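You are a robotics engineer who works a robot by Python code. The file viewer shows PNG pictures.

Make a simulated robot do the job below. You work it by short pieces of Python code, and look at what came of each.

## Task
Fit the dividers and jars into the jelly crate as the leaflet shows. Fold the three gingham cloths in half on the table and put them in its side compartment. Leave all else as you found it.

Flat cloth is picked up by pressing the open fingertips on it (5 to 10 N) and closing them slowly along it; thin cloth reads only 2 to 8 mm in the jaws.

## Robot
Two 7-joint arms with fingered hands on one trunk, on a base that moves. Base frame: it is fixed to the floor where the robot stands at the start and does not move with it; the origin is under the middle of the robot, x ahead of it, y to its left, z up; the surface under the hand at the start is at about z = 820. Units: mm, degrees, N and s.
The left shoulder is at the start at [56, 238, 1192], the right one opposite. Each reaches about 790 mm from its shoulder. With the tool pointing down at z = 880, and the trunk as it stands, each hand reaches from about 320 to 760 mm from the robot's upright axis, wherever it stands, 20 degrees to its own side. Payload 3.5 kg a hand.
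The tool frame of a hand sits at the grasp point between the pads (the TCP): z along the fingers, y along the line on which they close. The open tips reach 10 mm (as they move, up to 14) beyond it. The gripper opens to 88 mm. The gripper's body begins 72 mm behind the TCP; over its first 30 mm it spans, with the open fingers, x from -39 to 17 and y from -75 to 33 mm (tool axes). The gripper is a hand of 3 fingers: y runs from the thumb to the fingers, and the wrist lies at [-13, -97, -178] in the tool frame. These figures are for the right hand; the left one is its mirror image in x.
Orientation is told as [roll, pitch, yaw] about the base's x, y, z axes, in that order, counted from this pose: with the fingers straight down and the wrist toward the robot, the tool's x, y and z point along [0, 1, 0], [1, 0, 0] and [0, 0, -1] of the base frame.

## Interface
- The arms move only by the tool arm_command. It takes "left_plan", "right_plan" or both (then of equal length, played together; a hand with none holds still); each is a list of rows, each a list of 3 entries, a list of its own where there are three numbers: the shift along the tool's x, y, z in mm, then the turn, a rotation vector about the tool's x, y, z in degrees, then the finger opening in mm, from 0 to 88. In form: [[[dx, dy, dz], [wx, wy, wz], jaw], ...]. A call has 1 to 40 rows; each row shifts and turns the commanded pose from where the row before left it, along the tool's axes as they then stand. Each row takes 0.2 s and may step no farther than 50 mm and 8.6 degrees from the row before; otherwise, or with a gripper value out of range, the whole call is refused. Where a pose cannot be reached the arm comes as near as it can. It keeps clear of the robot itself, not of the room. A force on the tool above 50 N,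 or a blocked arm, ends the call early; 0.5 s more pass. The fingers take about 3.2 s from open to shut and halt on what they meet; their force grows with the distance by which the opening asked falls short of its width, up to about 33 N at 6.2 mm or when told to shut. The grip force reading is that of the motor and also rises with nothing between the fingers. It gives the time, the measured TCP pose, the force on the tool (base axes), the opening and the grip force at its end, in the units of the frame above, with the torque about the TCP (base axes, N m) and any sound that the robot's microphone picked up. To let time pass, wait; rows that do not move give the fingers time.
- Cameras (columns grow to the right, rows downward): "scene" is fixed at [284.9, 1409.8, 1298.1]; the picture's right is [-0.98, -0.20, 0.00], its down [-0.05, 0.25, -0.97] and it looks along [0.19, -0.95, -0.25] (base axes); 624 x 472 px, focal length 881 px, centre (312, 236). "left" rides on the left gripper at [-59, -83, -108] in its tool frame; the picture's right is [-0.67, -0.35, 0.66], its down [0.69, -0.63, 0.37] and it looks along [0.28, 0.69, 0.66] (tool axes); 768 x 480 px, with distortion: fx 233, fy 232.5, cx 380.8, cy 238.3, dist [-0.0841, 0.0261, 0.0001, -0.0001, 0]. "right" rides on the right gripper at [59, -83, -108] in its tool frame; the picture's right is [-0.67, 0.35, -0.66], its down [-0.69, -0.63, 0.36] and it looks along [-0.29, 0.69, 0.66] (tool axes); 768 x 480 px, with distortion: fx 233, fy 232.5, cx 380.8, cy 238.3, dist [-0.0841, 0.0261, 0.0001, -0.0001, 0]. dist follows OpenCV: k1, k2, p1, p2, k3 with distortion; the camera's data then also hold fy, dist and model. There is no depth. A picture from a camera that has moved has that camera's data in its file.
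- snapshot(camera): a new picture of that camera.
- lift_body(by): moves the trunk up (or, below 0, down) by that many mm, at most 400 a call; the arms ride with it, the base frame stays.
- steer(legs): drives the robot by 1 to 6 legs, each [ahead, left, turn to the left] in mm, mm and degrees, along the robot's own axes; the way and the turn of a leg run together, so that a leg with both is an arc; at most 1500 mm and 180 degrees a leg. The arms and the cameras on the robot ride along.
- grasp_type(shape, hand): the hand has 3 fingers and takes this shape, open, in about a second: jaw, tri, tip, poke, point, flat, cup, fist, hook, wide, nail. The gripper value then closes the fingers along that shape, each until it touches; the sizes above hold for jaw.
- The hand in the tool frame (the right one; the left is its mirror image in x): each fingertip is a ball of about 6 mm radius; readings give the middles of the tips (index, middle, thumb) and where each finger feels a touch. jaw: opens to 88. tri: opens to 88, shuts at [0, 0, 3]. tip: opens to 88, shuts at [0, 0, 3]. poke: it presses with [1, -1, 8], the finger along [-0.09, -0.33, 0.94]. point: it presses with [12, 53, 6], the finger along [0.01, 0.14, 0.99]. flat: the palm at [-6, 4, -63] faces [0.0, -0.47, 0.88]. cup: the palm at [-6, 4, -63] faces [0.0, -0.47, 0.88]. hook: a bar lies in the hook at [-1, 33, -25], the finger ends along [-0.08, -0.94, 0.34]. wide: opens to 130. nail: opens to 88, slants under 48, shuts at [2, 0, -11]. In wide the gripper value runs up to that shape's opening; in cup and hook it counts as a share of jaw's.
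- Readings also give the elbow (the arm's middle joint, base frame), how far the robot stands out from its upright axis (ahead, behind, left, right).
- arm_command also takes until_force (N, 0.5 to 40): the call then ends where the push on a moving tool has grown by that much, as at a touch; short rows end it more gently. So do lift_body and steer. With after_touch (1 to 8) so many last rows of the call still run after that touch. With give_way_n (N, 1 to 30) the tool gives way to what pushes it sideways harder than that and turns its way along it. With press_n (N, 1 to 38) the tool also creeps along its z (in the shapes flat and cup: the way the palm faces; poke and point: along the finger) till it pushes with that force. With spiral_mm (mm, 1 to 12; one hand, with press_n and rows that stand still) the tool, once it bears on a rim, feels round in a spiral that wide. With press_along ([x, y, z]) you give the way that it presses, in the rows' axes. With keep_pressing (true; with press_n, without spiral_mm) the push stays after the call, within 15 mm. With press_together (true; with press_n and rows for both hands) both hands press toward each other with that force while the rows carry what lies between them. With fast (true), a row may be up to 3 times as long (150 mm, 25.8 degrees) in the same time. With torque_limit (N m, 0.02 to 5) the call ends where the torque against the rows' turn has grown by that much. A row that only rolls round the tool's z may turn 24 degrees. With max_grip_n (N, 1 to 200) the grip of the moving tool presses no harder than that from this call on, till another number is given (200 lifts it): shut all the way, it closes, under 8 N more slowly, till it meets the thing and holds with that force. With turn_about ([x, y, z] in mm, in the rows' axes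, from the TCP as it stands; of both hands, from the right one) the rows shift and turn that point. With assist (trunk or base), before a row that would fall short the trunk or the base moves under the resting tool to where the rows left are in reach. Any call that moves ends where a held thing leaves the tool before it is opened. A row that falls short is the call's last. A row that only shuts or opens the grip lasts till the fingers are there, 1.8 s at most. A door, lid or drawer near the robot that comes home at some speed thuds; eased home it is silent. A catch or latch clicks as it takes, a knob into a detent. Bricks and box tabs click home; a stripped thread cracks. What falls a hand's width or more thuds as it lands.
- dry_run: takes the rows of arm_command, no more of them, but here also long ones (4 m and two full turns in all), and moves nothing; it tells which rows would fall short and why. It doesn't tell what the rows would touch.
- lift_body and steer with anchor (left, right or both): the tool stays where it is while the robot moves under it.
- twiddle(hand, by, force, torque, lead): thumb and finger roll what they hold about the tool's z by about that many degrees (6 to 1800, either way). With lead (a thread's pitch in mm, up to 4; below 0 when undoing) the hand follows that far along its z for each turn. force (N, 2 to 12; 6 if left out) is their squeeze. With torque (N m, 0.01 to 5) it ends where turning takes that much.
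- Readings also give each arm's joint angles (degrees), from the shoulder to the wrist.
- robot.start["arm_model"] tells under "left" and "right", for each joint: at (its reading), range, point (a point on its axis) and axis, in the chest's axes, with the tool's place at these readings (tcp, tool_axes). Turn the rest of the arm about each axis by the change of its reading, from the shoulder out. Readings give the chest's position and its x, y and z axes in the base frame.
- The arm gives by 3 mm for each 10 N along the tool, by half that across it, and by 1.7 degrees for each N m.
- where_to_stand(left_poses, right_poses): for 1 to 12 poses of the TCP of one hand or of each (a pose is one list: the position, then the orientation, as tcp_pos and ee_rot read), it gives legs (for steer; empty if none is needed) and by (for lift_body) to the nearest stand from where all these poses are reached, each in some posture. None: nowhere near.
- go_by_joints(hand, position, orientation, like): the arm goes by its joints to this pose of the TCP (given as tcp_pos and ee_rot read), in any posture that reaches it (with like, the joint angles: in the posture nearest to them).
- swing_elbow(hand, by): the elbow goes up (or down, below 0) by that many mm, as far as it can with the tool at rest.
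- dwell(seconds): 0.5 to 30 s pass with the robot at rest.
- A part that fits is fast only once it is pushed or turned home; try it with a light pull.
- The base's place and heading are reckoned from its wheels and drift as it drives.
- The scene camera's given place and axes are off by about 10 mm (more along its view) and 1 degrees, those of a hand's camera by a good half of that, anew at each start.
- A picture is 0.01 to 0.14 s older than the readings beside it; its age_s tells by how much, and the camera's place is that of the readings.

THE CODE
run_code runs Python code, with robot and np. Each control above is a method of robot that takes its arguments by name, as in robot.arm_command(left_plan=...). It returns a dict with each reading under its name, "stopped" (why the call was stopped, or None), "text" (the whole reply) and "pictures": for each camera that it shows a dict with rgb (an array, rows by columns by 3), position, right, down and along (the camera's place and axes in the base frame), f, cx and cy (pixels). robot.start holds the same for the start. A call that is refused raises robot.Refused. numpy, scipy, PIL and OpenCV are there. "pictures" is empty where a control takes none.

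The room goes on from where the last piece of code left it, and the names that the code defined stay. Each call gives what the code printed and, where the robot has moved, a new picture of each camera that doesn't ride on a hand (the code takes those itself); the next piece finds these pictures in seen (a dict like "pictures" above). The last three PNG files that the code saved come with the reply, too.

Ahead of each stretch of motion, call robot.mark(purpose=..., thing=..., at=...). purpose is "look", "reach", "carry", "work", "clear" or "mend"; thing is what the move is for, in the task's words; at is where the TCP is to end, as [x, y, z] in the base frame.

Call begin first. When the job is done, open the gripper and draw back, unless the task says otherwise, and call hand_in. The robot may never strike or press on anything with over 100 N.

Request:
begin()

```text
The code runs in /workdir/runs/start0.
time: 0.0
left_tcp_pos: [579.4, 59.6, 983.1]
left_ee_rot: [0.1, 0.1, 0.1]
left_ft_force: [0.0, 0.0, 0.0]
left_moment: [0.0, 0.0, 0.0]
left_finger_gap: 87.6
left_gripper_force: 0.0
left_shape: jaw
left_fingertips: [[-4.6, 49.3, 2.2], [9.4, 49.7, 2.6], [0.1, -50.1, 1.9]]
left_joint angles: [53.9, 7.2, -18.2, 89.9, 47.7, -122.0, 74.4]
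left_elbow: [293.0, 224.0, 1006.0]
right_tcp_pos: [339.8, -353.7, 1048.9]
right_ee_rot: [0.1, 0.1, 0.0]
right_ft_force: [0.0, 0.0, 0.0]
right_moment: [0.0, 0.0, 0.0]
right_finger_gap: 87.6
right_gripper_force: 0.1
right_shape: jaw
right_fingertips: [[5.4, 48.4, 1.7], [-8.7, 49.6, 2.8], [0.1, -50.1, 0.6]]
right_joint angles: [15.5, 146.8, -30.3, 144.0, 66.0, -16.5, 83.7]
right_elbow: [44.0, -417.0, 1432.0]
trunk travel left (down, up): [-265.0, 190.0]
robot x, y, heading: [-1.3, -2.0, 0.0]
stands out: [640.0, 230.0, 300.0, 490.0]
chest position: [1.8, -1.3, 1188.9]
chest axes: [[0.9951, 0.0001, -0.0988], [0.0, 1.0, 0.0011], [0.0988, -0.0011, 0.9951]]
at 0 s; pictures: scene
```

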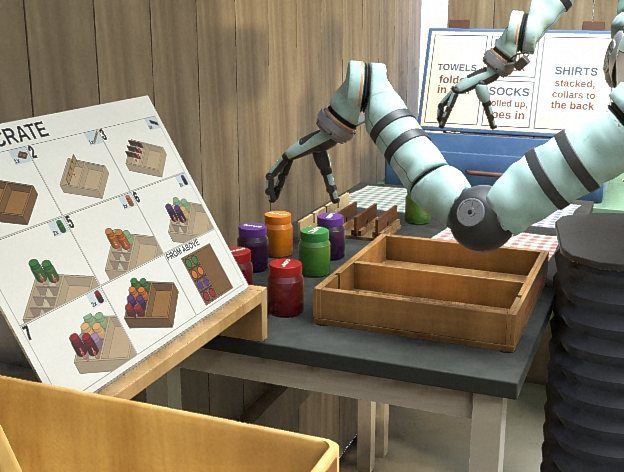

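```python
from PIL import Image
import os, json
print(os.getcwd())
print(robot.start.keys())
def snap(cam, name=None, scale=1):
    r = robot.snapshot(camera=cam)
    p = r['pictures'][cam]
    im = Image.fromarray(p['rgb'])
    if scale!=1: im = im.resize((int(im.width*scale), int(im.height*scale)), Image.LANCZOS)
    im.save(name or f'{cam}.png')
    return p
pl = snap('left', scale=2); pr = snap('right', scale=2); ps = snap('scene', scale=2.5)
for p in (pl,pr,ps):
    print({k:v for k,v in p.items() if k!='rgb'})
print(robot.start['arm_model'])
```

```text
/workdir/runs/start0
dict_keys(['stopped', 'text', 'time', 'left_tcp_pos', 'left_ee_rot', 'left_ft_force', 'left_moment', 'left_finger_gap', 'left_gripper_force', 'left_shape', 'left_fingertips', 'left_joint angles', 'left_elbow', 'right_tcp_pos', 'right_ee_rot', 'right_ft_force', 'right_moment', 'right_finger_gap', 'right_gripper_force', 'right_shape', 'right_fingertips', 'right_joint angles', 'right_elbow', 'trunk travel left (down, up)', 'robot x, y, heading', 'stands out', 'chest position', 'chest axes', 'pictures', 'arm_model'])
{'position': array([4.9650e+02, 9.0000e-01, 1.0918e+03]), 'right': array([-0.3497, -0.668 , -0.6569]), 'down': array([-0.63  ,  0.6866, -0.3628]), 'along': array([ 0.6934,  0.287 , -0.6609]), 'f': 233.0, 'cx': 380.8, 'cy': 238.3, 'fy': 232.5, 'dist': array([-0.0841,  0.0261,  0.0001, -0.0001,  0.    ]), 'model': 'radial', 'age_s': 0.046}
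{'position': array([ 256.4, -294.5, 1157.5]), 'right': array([ 0.3496, -0.6713,  0.6536]), 'down': array([-0.6307, -0.6845, -0.3657]), 'along': array([ 0.6928, -0.2844, -0.6627]), 'f': 233.0, 'cx': 380.8, 'cy': 238.3, 'fy': 232.5, 'dist': array([-0.0841,  0.0261,  0.0001, -0.0001,  0.    ]), 'model': 'radial', 'age_s': 0.04}
{'position': array([ 284.9, 1409.8, 1298.1]), 'right': array([-0.9798, -0.2001,  0.    ]), 'down': array([-0.0501,  0.2451, -0.9682]), 'along': array([ 0.1937, -0.9486, -0.2501]), 'f': 880.8, 'cx': 312.0, 'cy': 236.0, 'age_s': 0.024}
{'left': {'at': [53.94, 7.2, -18.16, 89.91, 47.69, -121.96, 74.42], 'range': [[-66.0, 170.0], [-23.0, 147.0], [-147.0, 147.0], [2.0, 144.0], [-164.0, 164.0], [-164.0, 164.0], [-172.0, 172.0]], 'point': [[37.2, 174.3, 0.8], [53.3, 239.3, 8.6], [125.4, 239.7, -45.9], [308.3, 225.5, -153.6], [378.5, 177.2, -109.3], [478.6, 74.4, 21.8], [515.9, 74.4, -18.7]], 'axis': [[0.0006, -0.9557, -0.2945], [0.5869, -0.2381, 0.7739], [-0.7975, -0.0048, 0.6033], [-0.3159, -0.8487, -0.4243], [-0.5152, 0.5289, -0.6744], [-0.952, -0.2337, -0.1976], [-0.6779, -0.0004, 0.7352]], 'slides': [False, False, False, False, False, False, False], 'tcp': [592.6, 61.8, -145.6], 'tool_axes': [[-0.0011, 1.0, -0.0004], [0.9951, 0.0012, 0.0989], [0.0989, -0.0003, -0.9951]]}, 'right': {'at': [15.5, 146.85, -30.3, 144.03, 65.98, -16.48, 83.75], 'range': [[-66.0, 170.0], [-23.0, 147.0], [-147.0, 147.0], [2.0, 144.0], [-164.0, 164.0], [-164.0, 164.0], [-172.0, 172.0]], 'point': [[37.2, -171.7, 1.2], [42.5, -238.9, 2.0], [26.9, -288.8, 75.6], [17.6, -415.5, 246.3], [99.6, -410.9, 196.8], [233.6, -363.9, 64.0], [270.9, -363.9, 23.5]], 'axis': [[-0.0008, -0.955, 0.2966], [-0.9631, -0.0791, -0.2574], [-0.1724, -0.5528, 0.8153], [0.3073, 0.7562, 0.5777], [0.6892, 0.2417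, -0.683], [0.972, -0.0935, 0.2155], [0.6775, -0.0007, -0.7355]], 'slides': [False, False, False, False, False, False, False], 'tcp': [347.5, -351.4, -103.5], 'tool_axes': [[-0.0005, 1.0, -0.0013], [0.9951, 0.0006, 0.0985], [0.0985, -0.0013, -0.9951]]}}
at 0 s; pictures: left.png, right.png, scene.png
```

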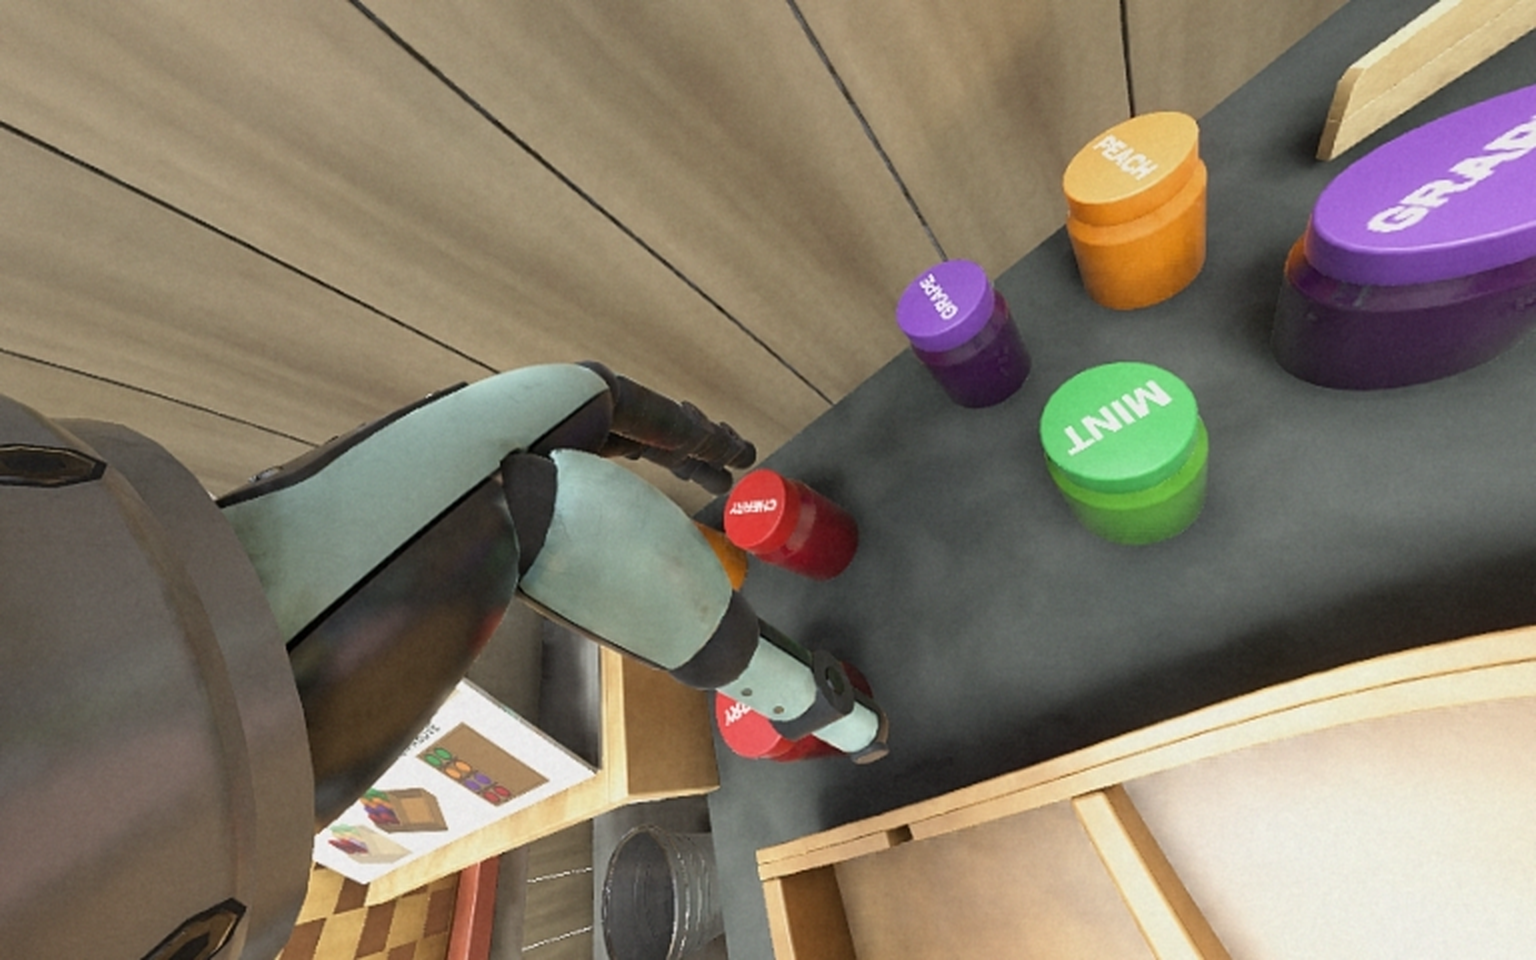

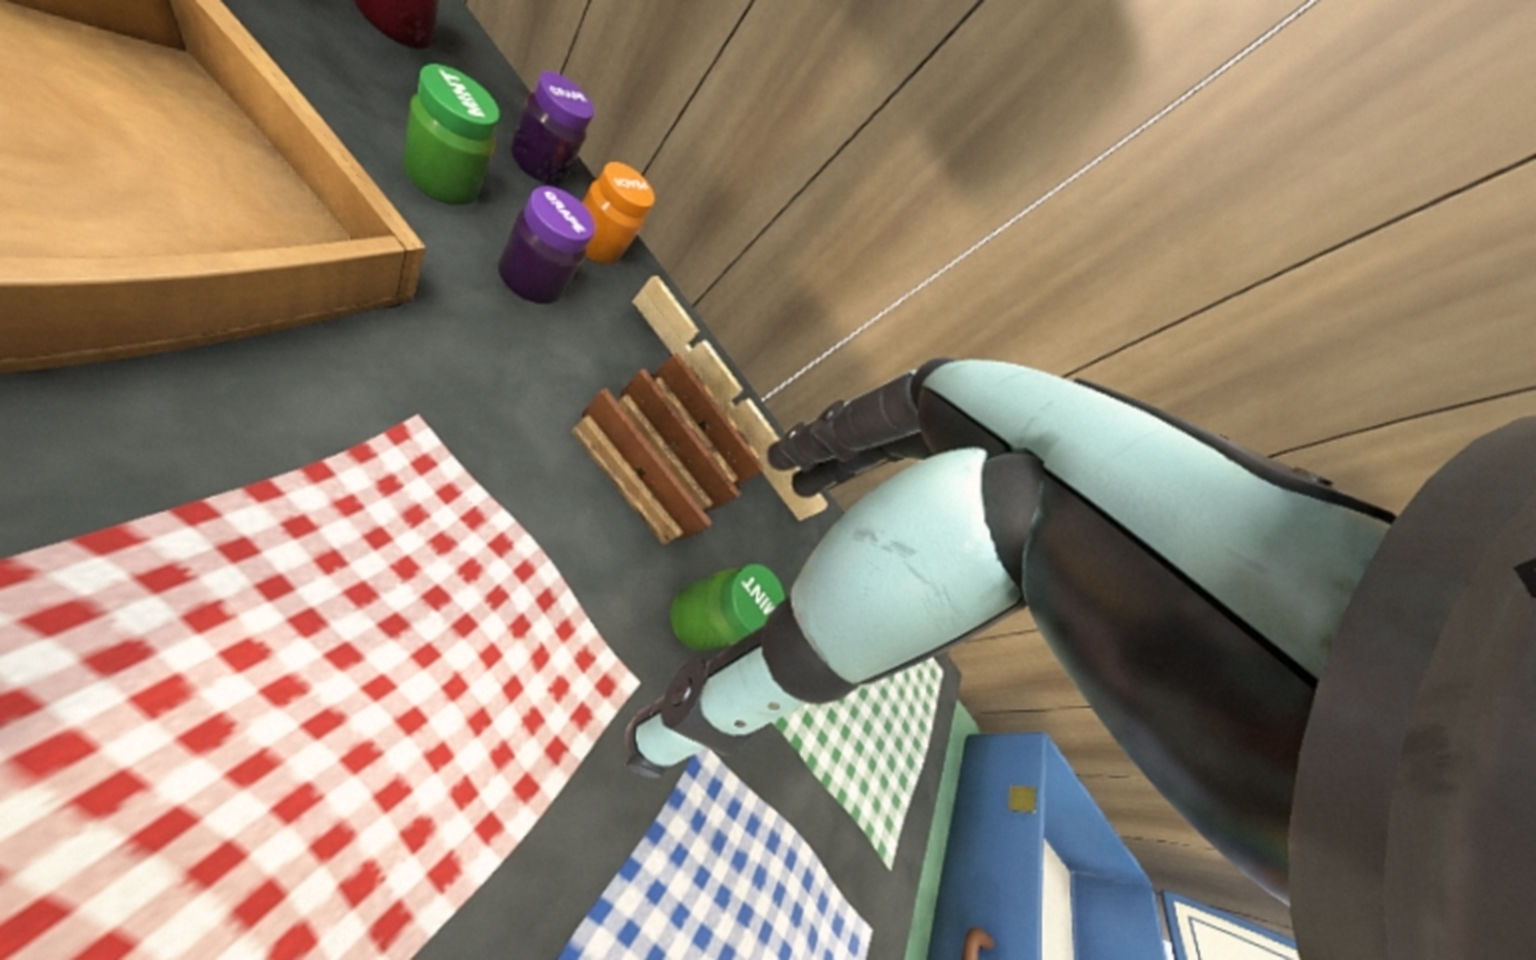

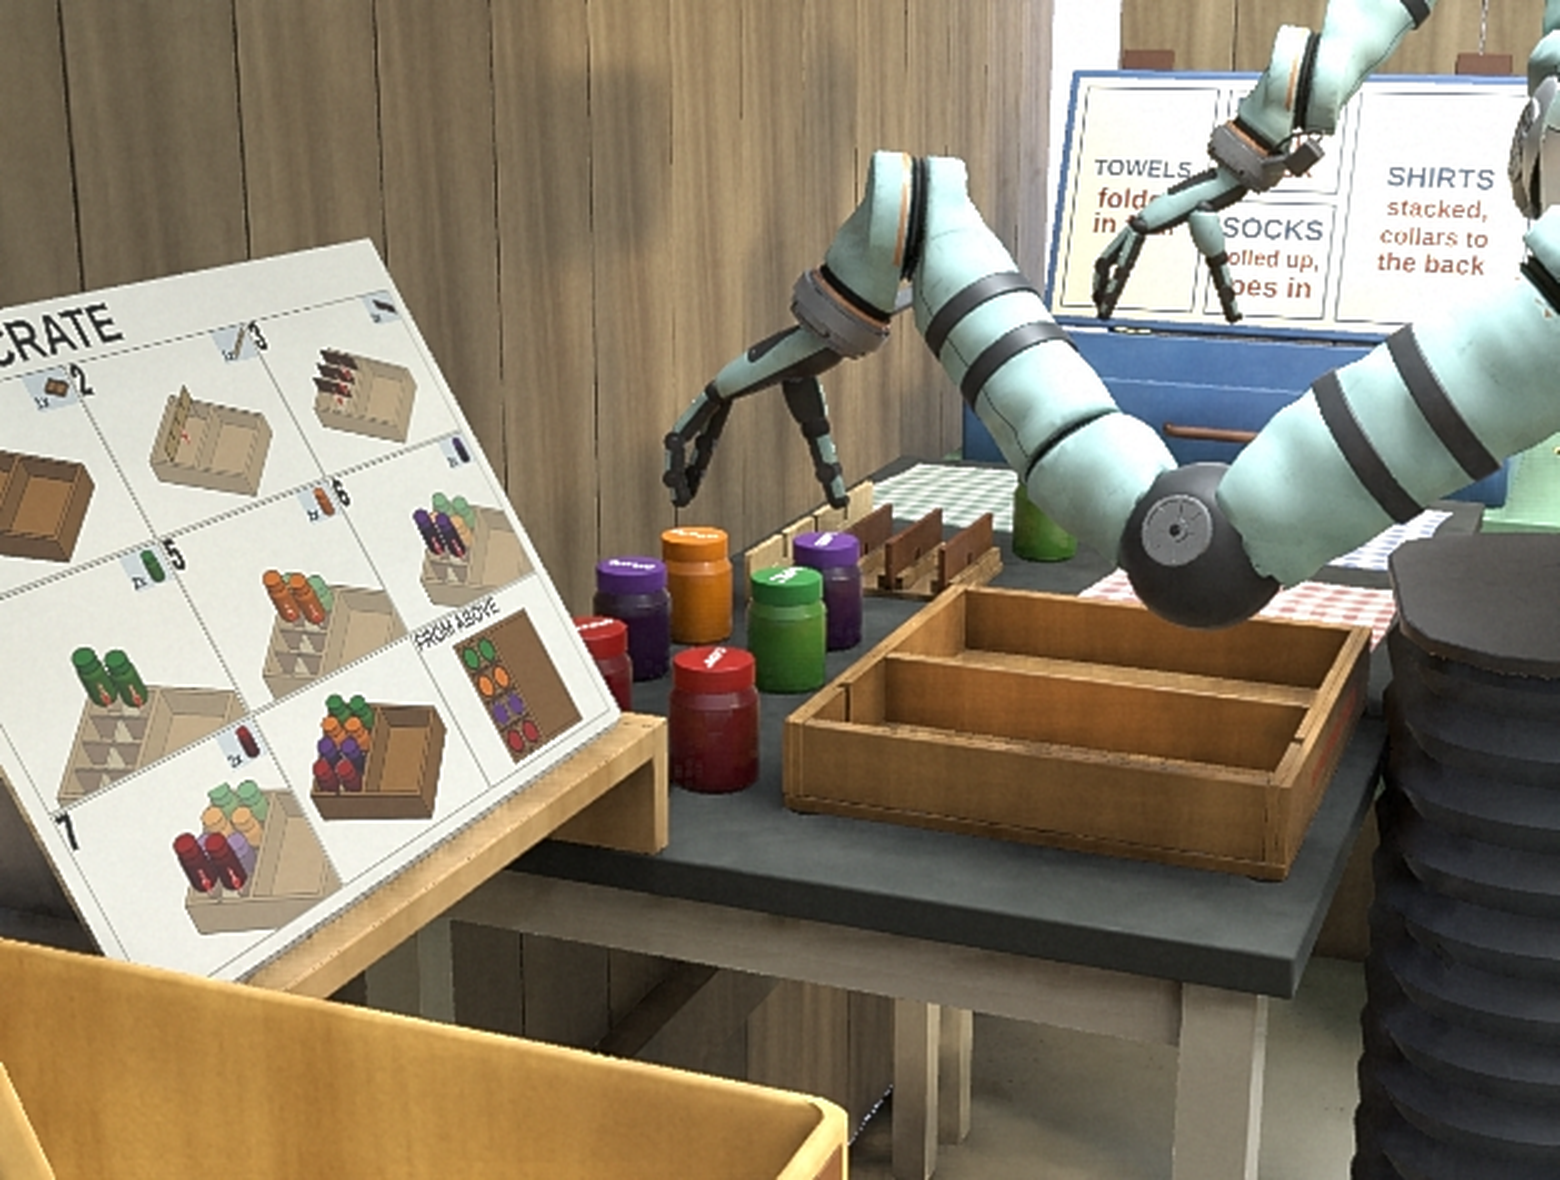

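```python
import cv2
def avg(cam,n=8):
    ps=[robot.snapshot(camera=cam)['pictures'][cam] for i in range(n)]
    p=dict(ps[-1]); p['rgb']=np.mean([q['rgb'].astype(float) for q in ps],0).round().astype(np.uint8); return p
S0=avg('scene',12); L0=avg('left',4); R0=avg('right',4)
def save(a,name,scale=1):
    im=Image.fromarray(a)
    if scale!=1: im=im.resize((int(im.width*scale),int(im.height*scale)),Image.BICUBIC)
    im.save(name)
def crop(p,x0,y0,x1,y1,scale,name):
    a=p['rgb'][y0:y1,x0:x1]
    a=cv2.resize(a,None,fx=scale,fy=scale,interpolation=cv2.INTER_CUBIC)
    Image.fromarray(a).save(name)
crop(S0,0,85,260,400,5,'leaf.png')
crop(S0,220,170,600,380,4,'tab.png')
```

```text
at 0 s; pictures: leaf.png, tab.png
```

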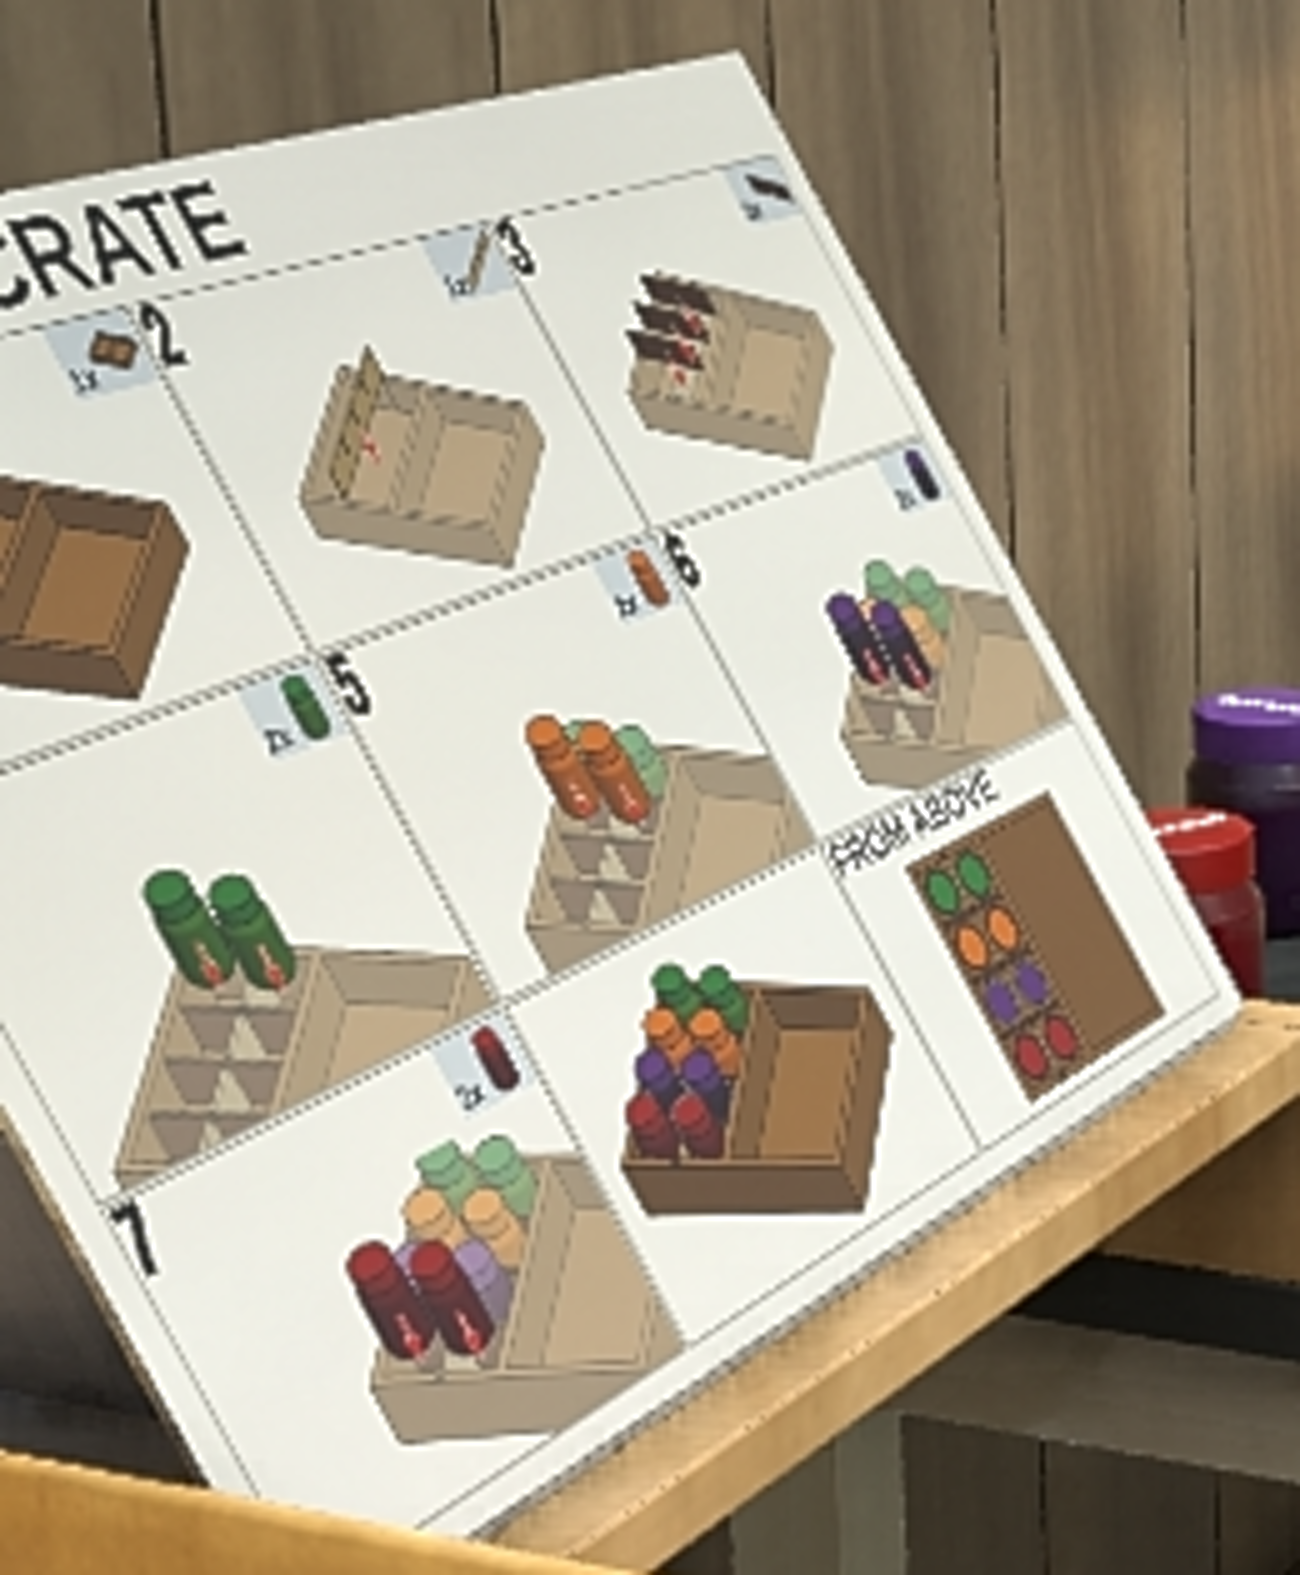

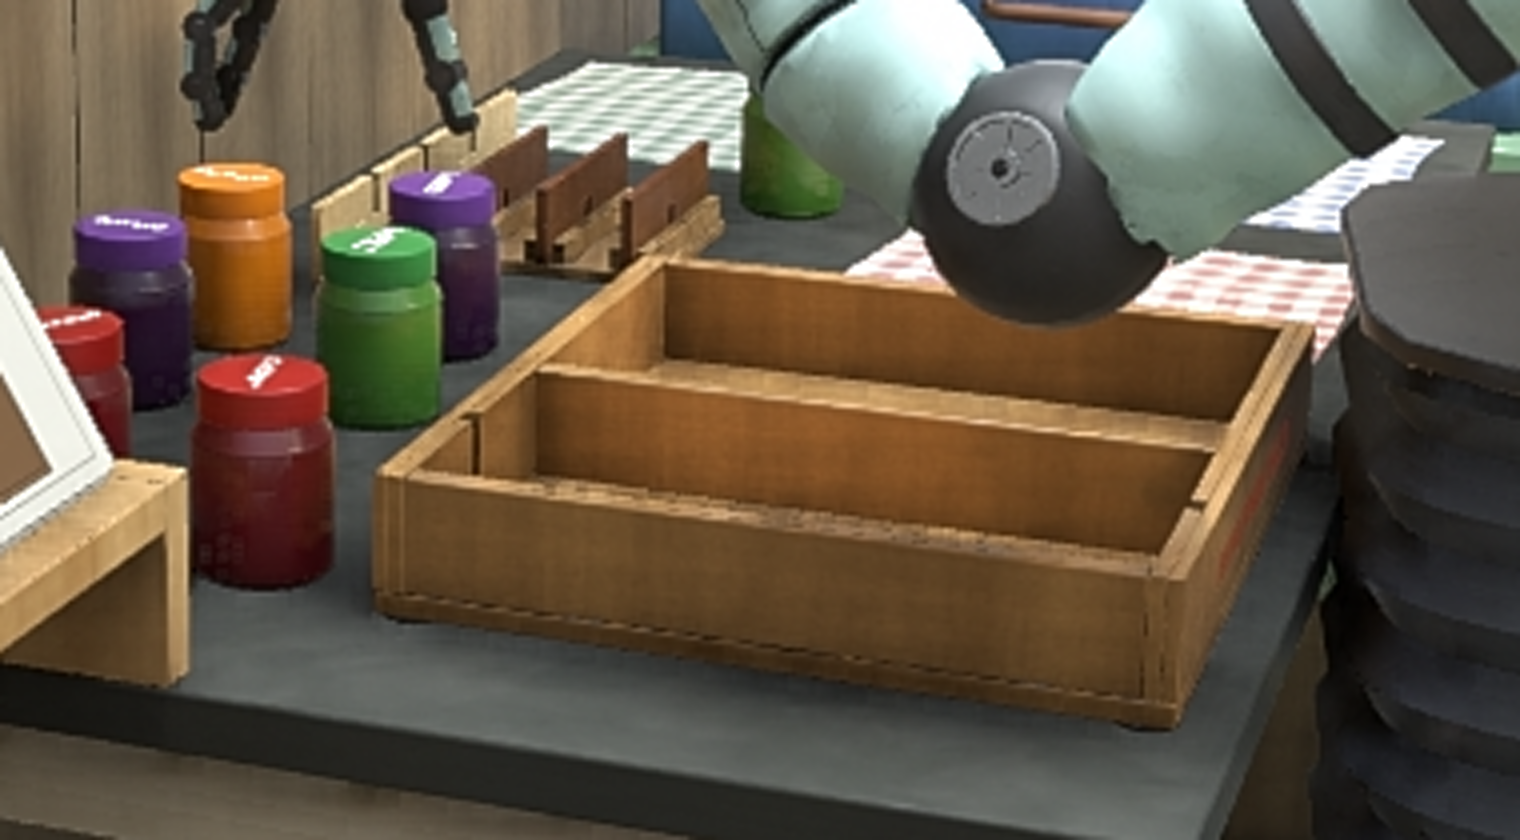

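```python
from scipy.spatial.transform import Rotation as Rot
np.set_printoptions(precision=1, suppress=True, linewidth=150)
def proj(p,P):
    P=np.asarray(P,float); d=P-p['position']
    x=d@p['right']; y=d@p['down']; z=d@p['along']
    zz=np.where(z>1e-6,z,np.nan)
    x=x/zz; y=y/zz
    if 'dist' in p:
        k1,k2,p1,p2,k3=p['dist']; r2=x*x+y*y
        f=1+k1*r2+k2*r2**2+k3*r2**3
        x,y=x*f+2*p1*x*y+p2*(r2+2*x*x), y*f+p1*(r2+2*y*y)+2*p2*x*y
    return np.stack([p['f']*x+p['cx'], p.get('fy',p['f'])*y+p['cy']],-1)
def ray(p,u,v):
    xd=(u-p['cx'])/p['f']; yd=(v-p['cy'])/p.get('fy',p['f'])
    x,y=xd,yd
    if 'dist' in p:
        k1,k2,p1,p2,k3=p['dist']
        for i in range(60):
            r2=x*x+y*y; f=1+k1*r2+k2*r2**2+k3*r2**3
            x=(xd-(2*p1*x*y+p2*(r2+2*x*x)))/f; y=(yd-(p1*(r2+2*y*y)+2*p2*x*y))/f
    d=x*p['right']+y*p['down']+p['along']
    return d/np.linalg.norm(d)
def onz(p,u,v,z):
    d=ray(p,u,v); t=(z-p['position'][2])/d[2]; return p['position']+t*d
def tri(obs):
    A=np.zeros((3,3)); b=np.zeros(3)
    for p,u,v in obs:
        d=ray(p,u,v); M=np.eye(3)-np.outer(d,d); A+=M; b+=M@p['position']
    X=np.linalg.solve(A,b)
    return X,[float(np.linalg.norm(np.cross(X-p['position'],ray(p,u,v)))) for p,u,v in obs]
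from PIL import ImageDraw
def top(p,z,x0,x1,y0,y1,s=1.5,name=None,grid=50):
    # image up = +x, image left = +y
    xs=x1-(np.arange(int((x1-x0)*s))+.5)/s; ys=y1-(np.arange(int((y1-y0)*s))+.5)/s
    X,Y=np.meshgrid(xs,ys,indexing='ij')
    uv=proj(p,np.stack([X,Y,np.full_like(X,z)],-1)); uv=np.nan_to_num(uv,nan=-100).clip(-1000,3000).astype(np.float32)
    a=cv2.remap(p['rgb'],uv[...,0],uv[...,1],cv2.INTER_CUBIC)
    im=Image.fromarray(a)
    if grid:
        d=ImageDraw.Draw(im,'RGBA')
        for x in range(int(np.ceil(x0/grid)*grid),int(x1)+1,grid):
            d.line([(0,(x1-x)*s),(im.width,(x1-x)*s)],fill=(0,255,255,70)); d.text((2,(x1-x)*s),str(x),fill=(255,255,0,255))
        for y in range(int(np.ceil(y0/grid)*grid),int(y1)+1,grid):
            d.line([((y1-y)*s,0),((y1-y)*s,im.height)],fill=(0,255,255,70)); d.text(((y1-y)*s+2,2),str(y),fill=(255,255,0,255))
    if name: im.save(name)
    return im
top(R0,820,100,850,-1000,500,1.0,'tR.png'); top(L0,820,100,850,-300,700,1.4,'tL.png'); top(S0,820,100,850,-1000,500,1.0,'tS.png')
```

```text
at 0 s; pictures: tR.png, tL.png, tS.png
```

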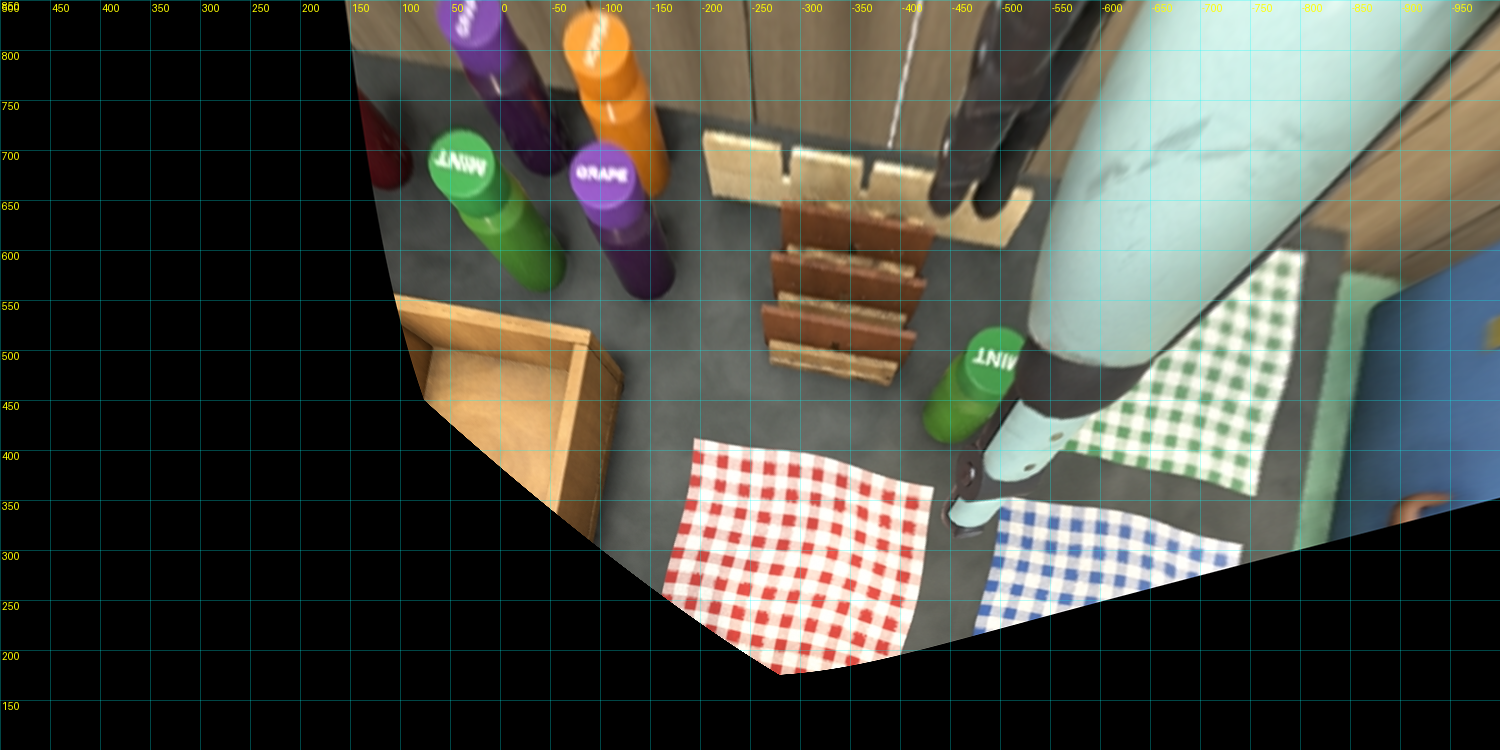

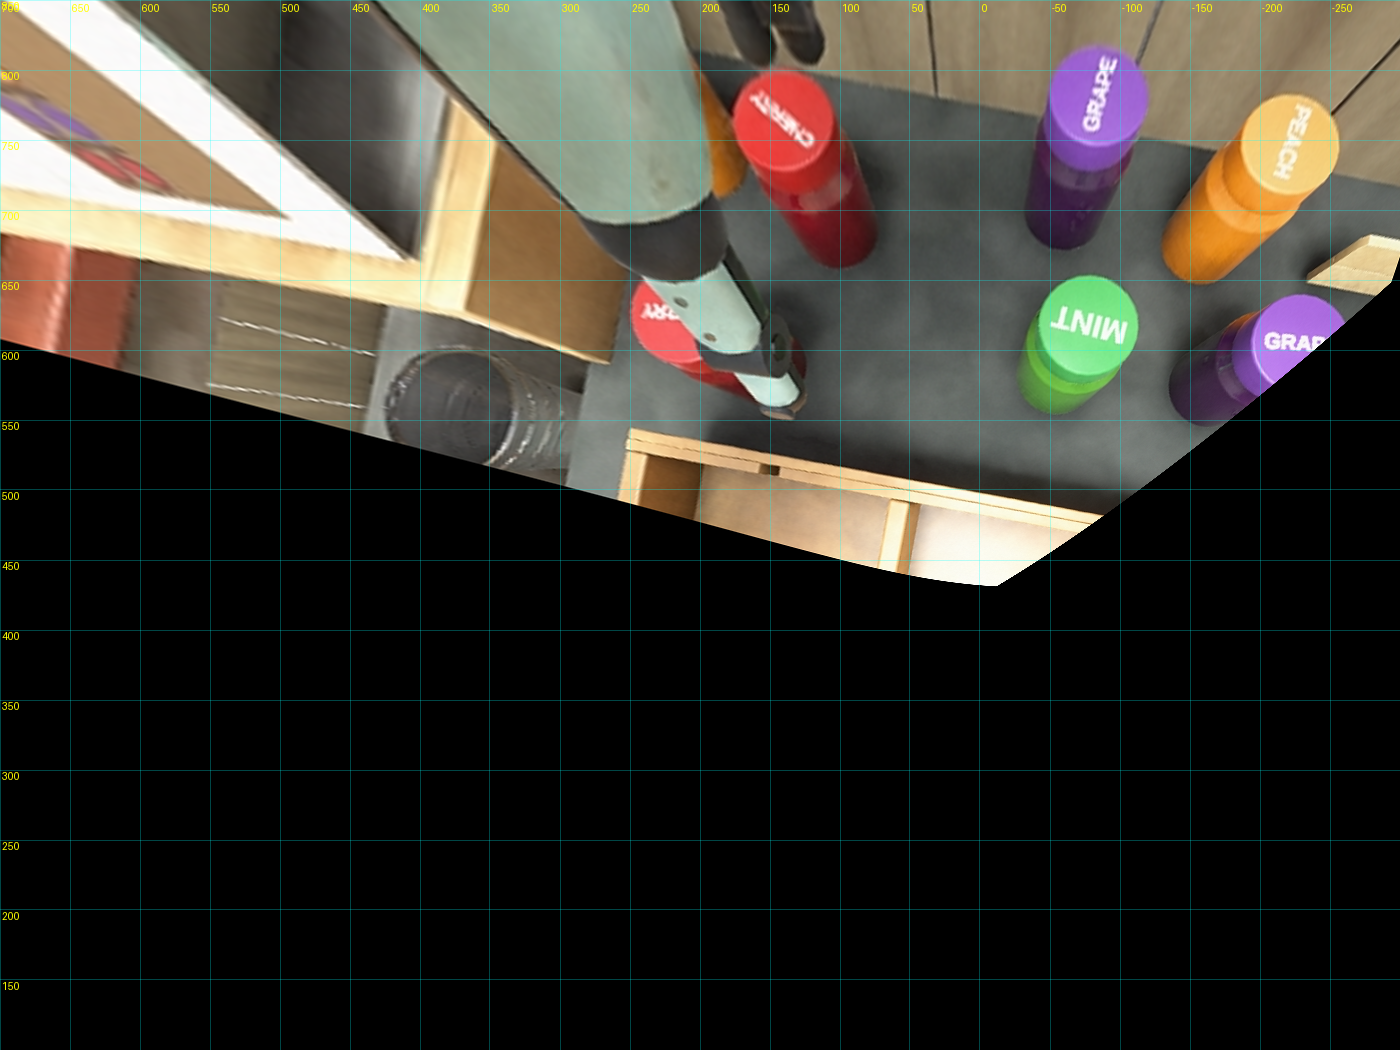

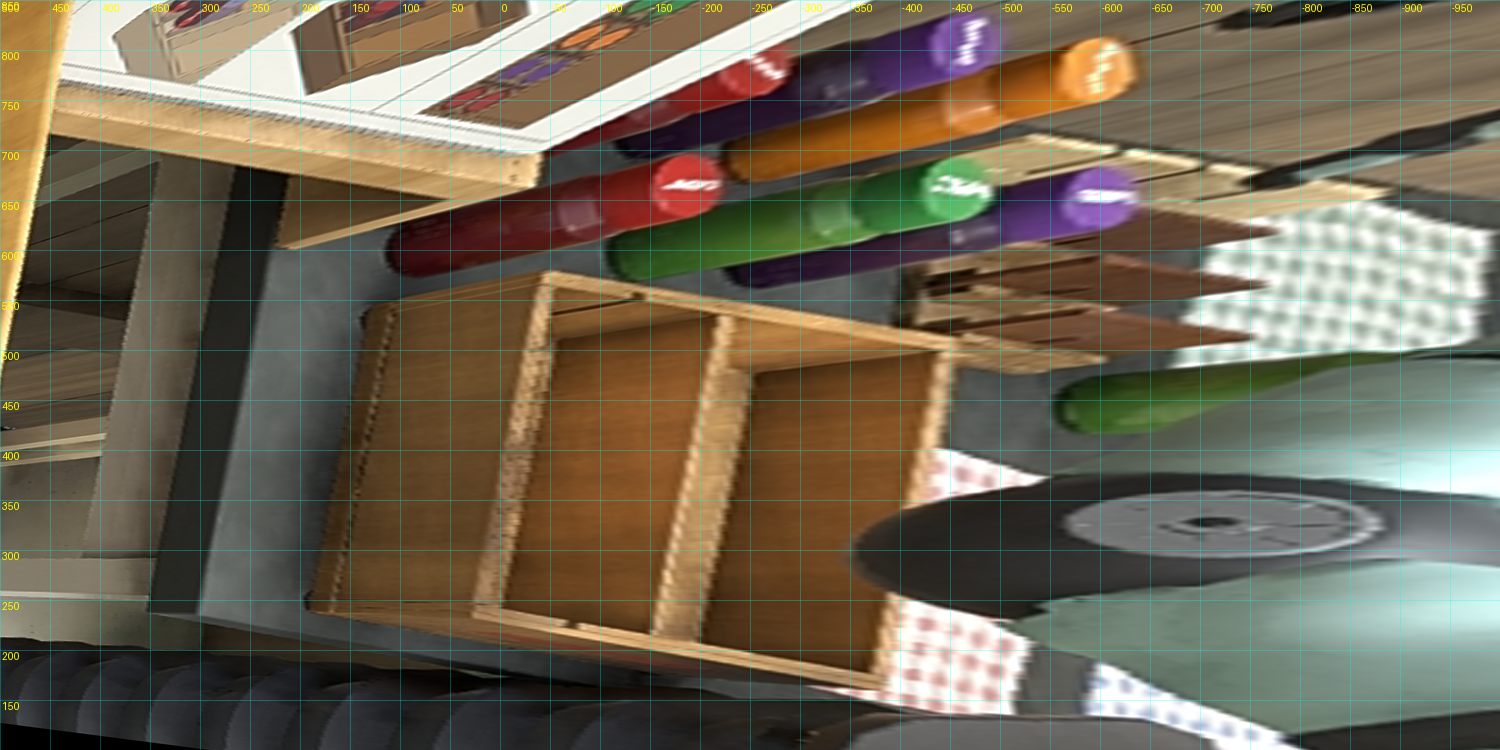

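```python
import time
def zoom(p,x0,y0,x1,y1,s,name=None,pts=None,lines=None,step=10,gain=1.0,gamma=1.0):
    # pixel centre convention: pixel i covers [i-0.5,i+0.5]
    M=np.array([[1/s,0,x0],[0,1/s,y0]],float)
    a=cv2.warpAffine(p['rgb'],M,(int((x1-x0)*s),int((y1-y0)*s)),flags=cv2.INTER_CUBIC|cv2.WARP_INVERSE_MAP)
    if gain!=1 or gamma!=1: a=(255*np.clip((a/255.)**gamma*gain,0,1)).astype(np.uint8)
    im=Image.fromarray(a); d=ImageDraw.Draw(im,'RGBA')
    if step:
      for x in range(int(np.ceil(x0/step)*step),int(x1),step):
        d.line([((x-x0)*s,0),((x-x0)*s,im.height)],fill=(0,255,255,40)); d.text(((x-x0)*s+2,2),str(x),fill=(255,255,0,255))
      for y in range(int(np.ceil(y0/step)*step),int(y1),step):
        d.line([(0,(y-y0)*s),(im.width,(y-y0)*s)],fill=(0,255,255,40)); d.text((2,(y-y0)*s),str(y),fill=(255,255,0,255))
    if pts is not None:
        for q in proj(p,np.array(pts,float).reshape(-1,3)):
            if np.isfinite(q).all():
                X,Y=(q[0]-x0)*s,(q[1]-y0)*s; d.ellipse([X-3,Y-3,X+3,Y+3],outline=(255,0,255,255))
    if lines is not None:
        for ln in lines:
            ln=np.array(ln,float); pp=np.concatenate([np.linspace(ln[i],ln[i+1],12) for i in range(len(ln)-1)])
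            q=proj(p,pp); q=q[np.isfinite(q).all(1)]
            if len(q)>1: d.line([((u-x0)*s,(v-y0)*s) for u,v in q],fill=(255,0,255,200),width=1)
    if name: im.save(name)
    return im
zoom(R0,270,125,430,285,8,'a.png',gamma=0.8)
zoom(R0,160,0,340,170,7,'b.png')
zoom(S0,280,180,420,260,10,'c.png',gamma=0.8)
```

```text
at 0 s; pictures: a.png, b.png, c.png
```

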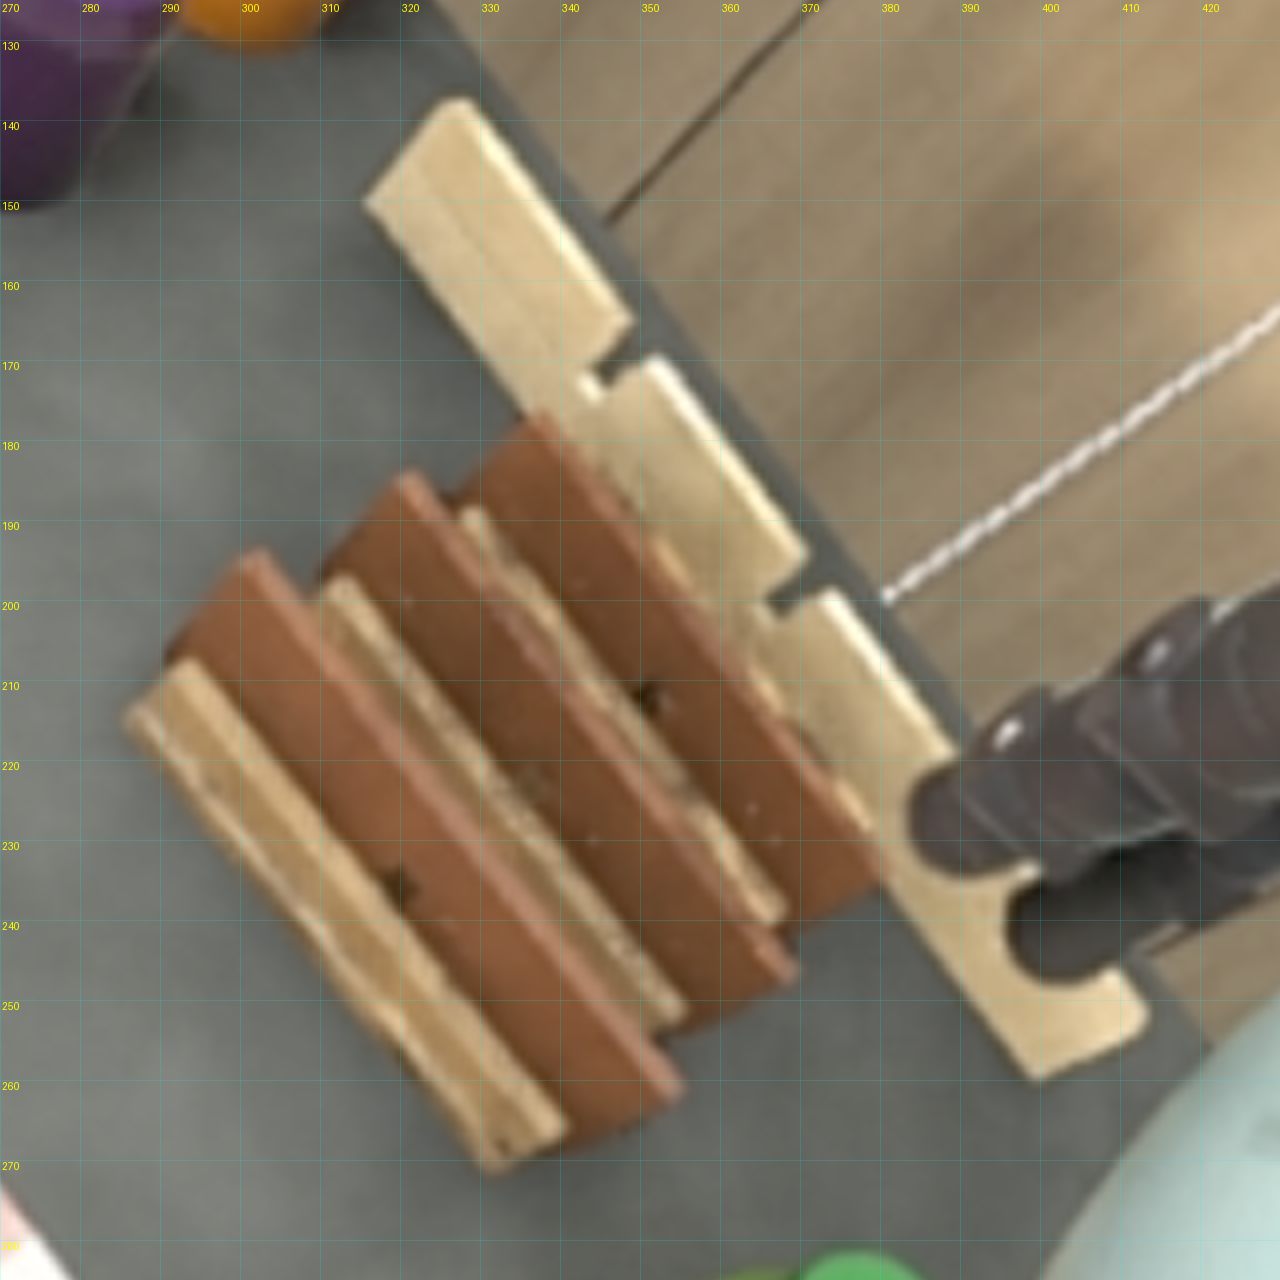

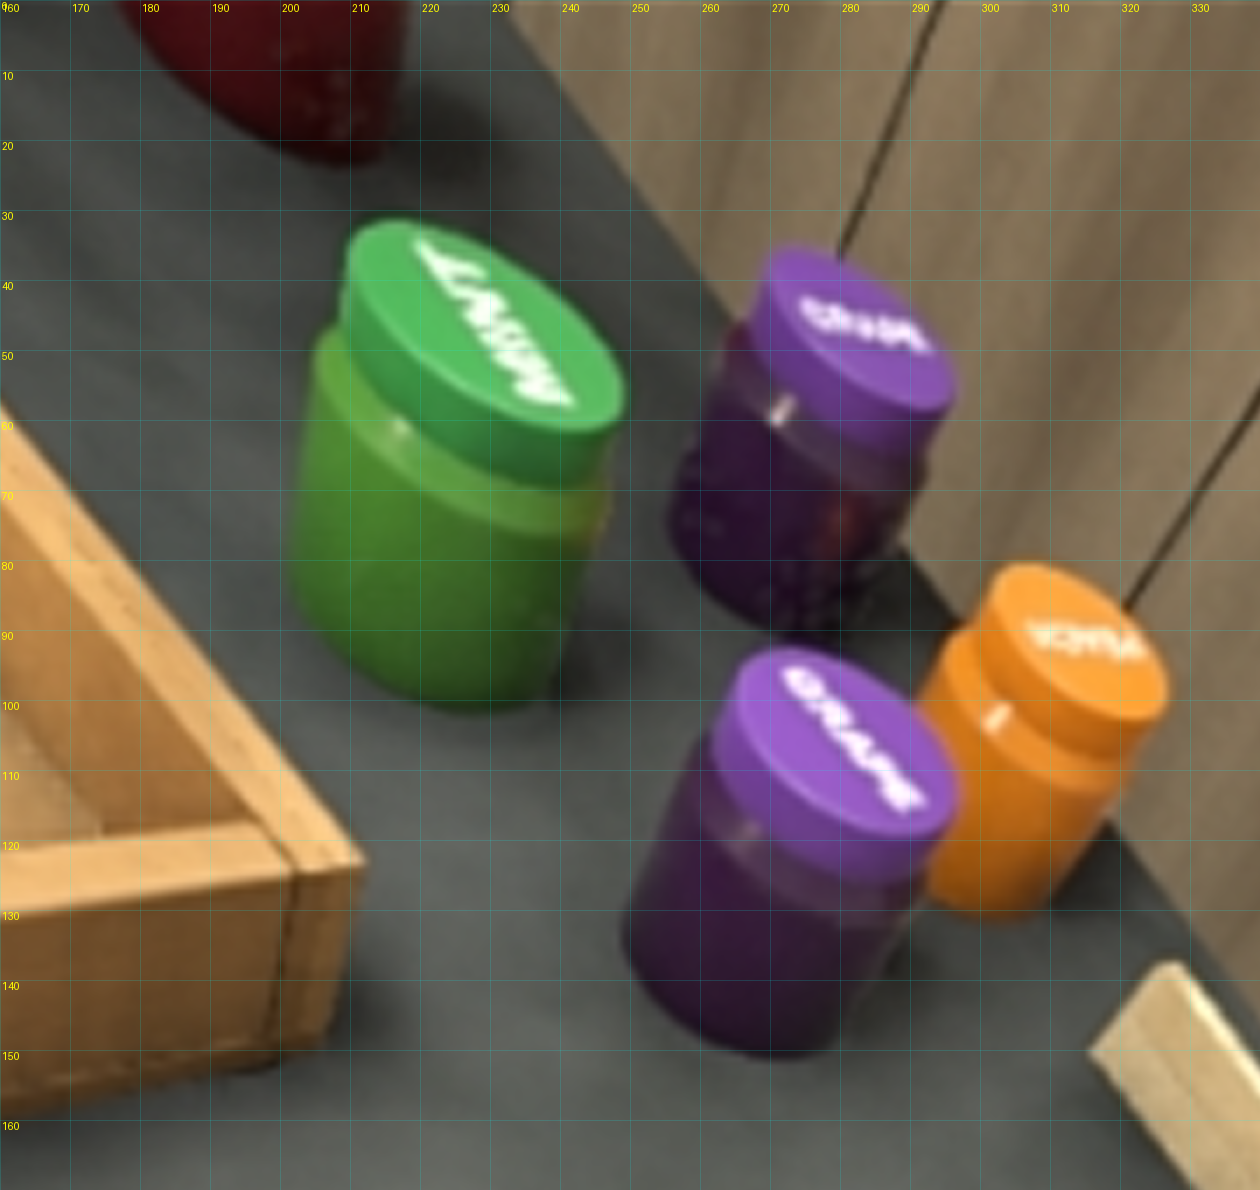

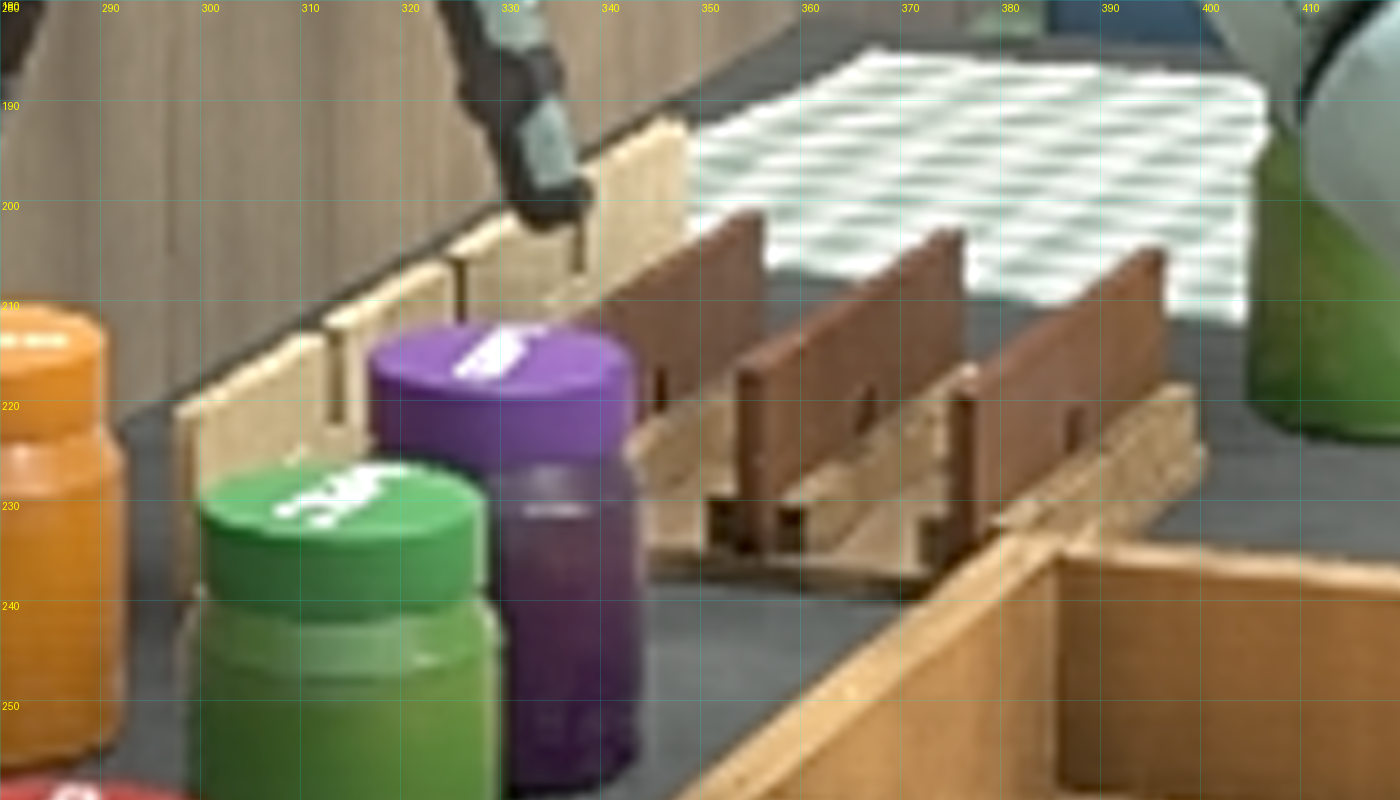

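```python
zoom(L0,430,0,768,290,4.5,'a.png')
zoom(L0,340,220,640,480,5,'b.png')
zoom(S0,220,200,420,345,8,'c.png',gamma=0.8)
```

```text
at 0 s; pictures: a.png, b.png, c.png
```

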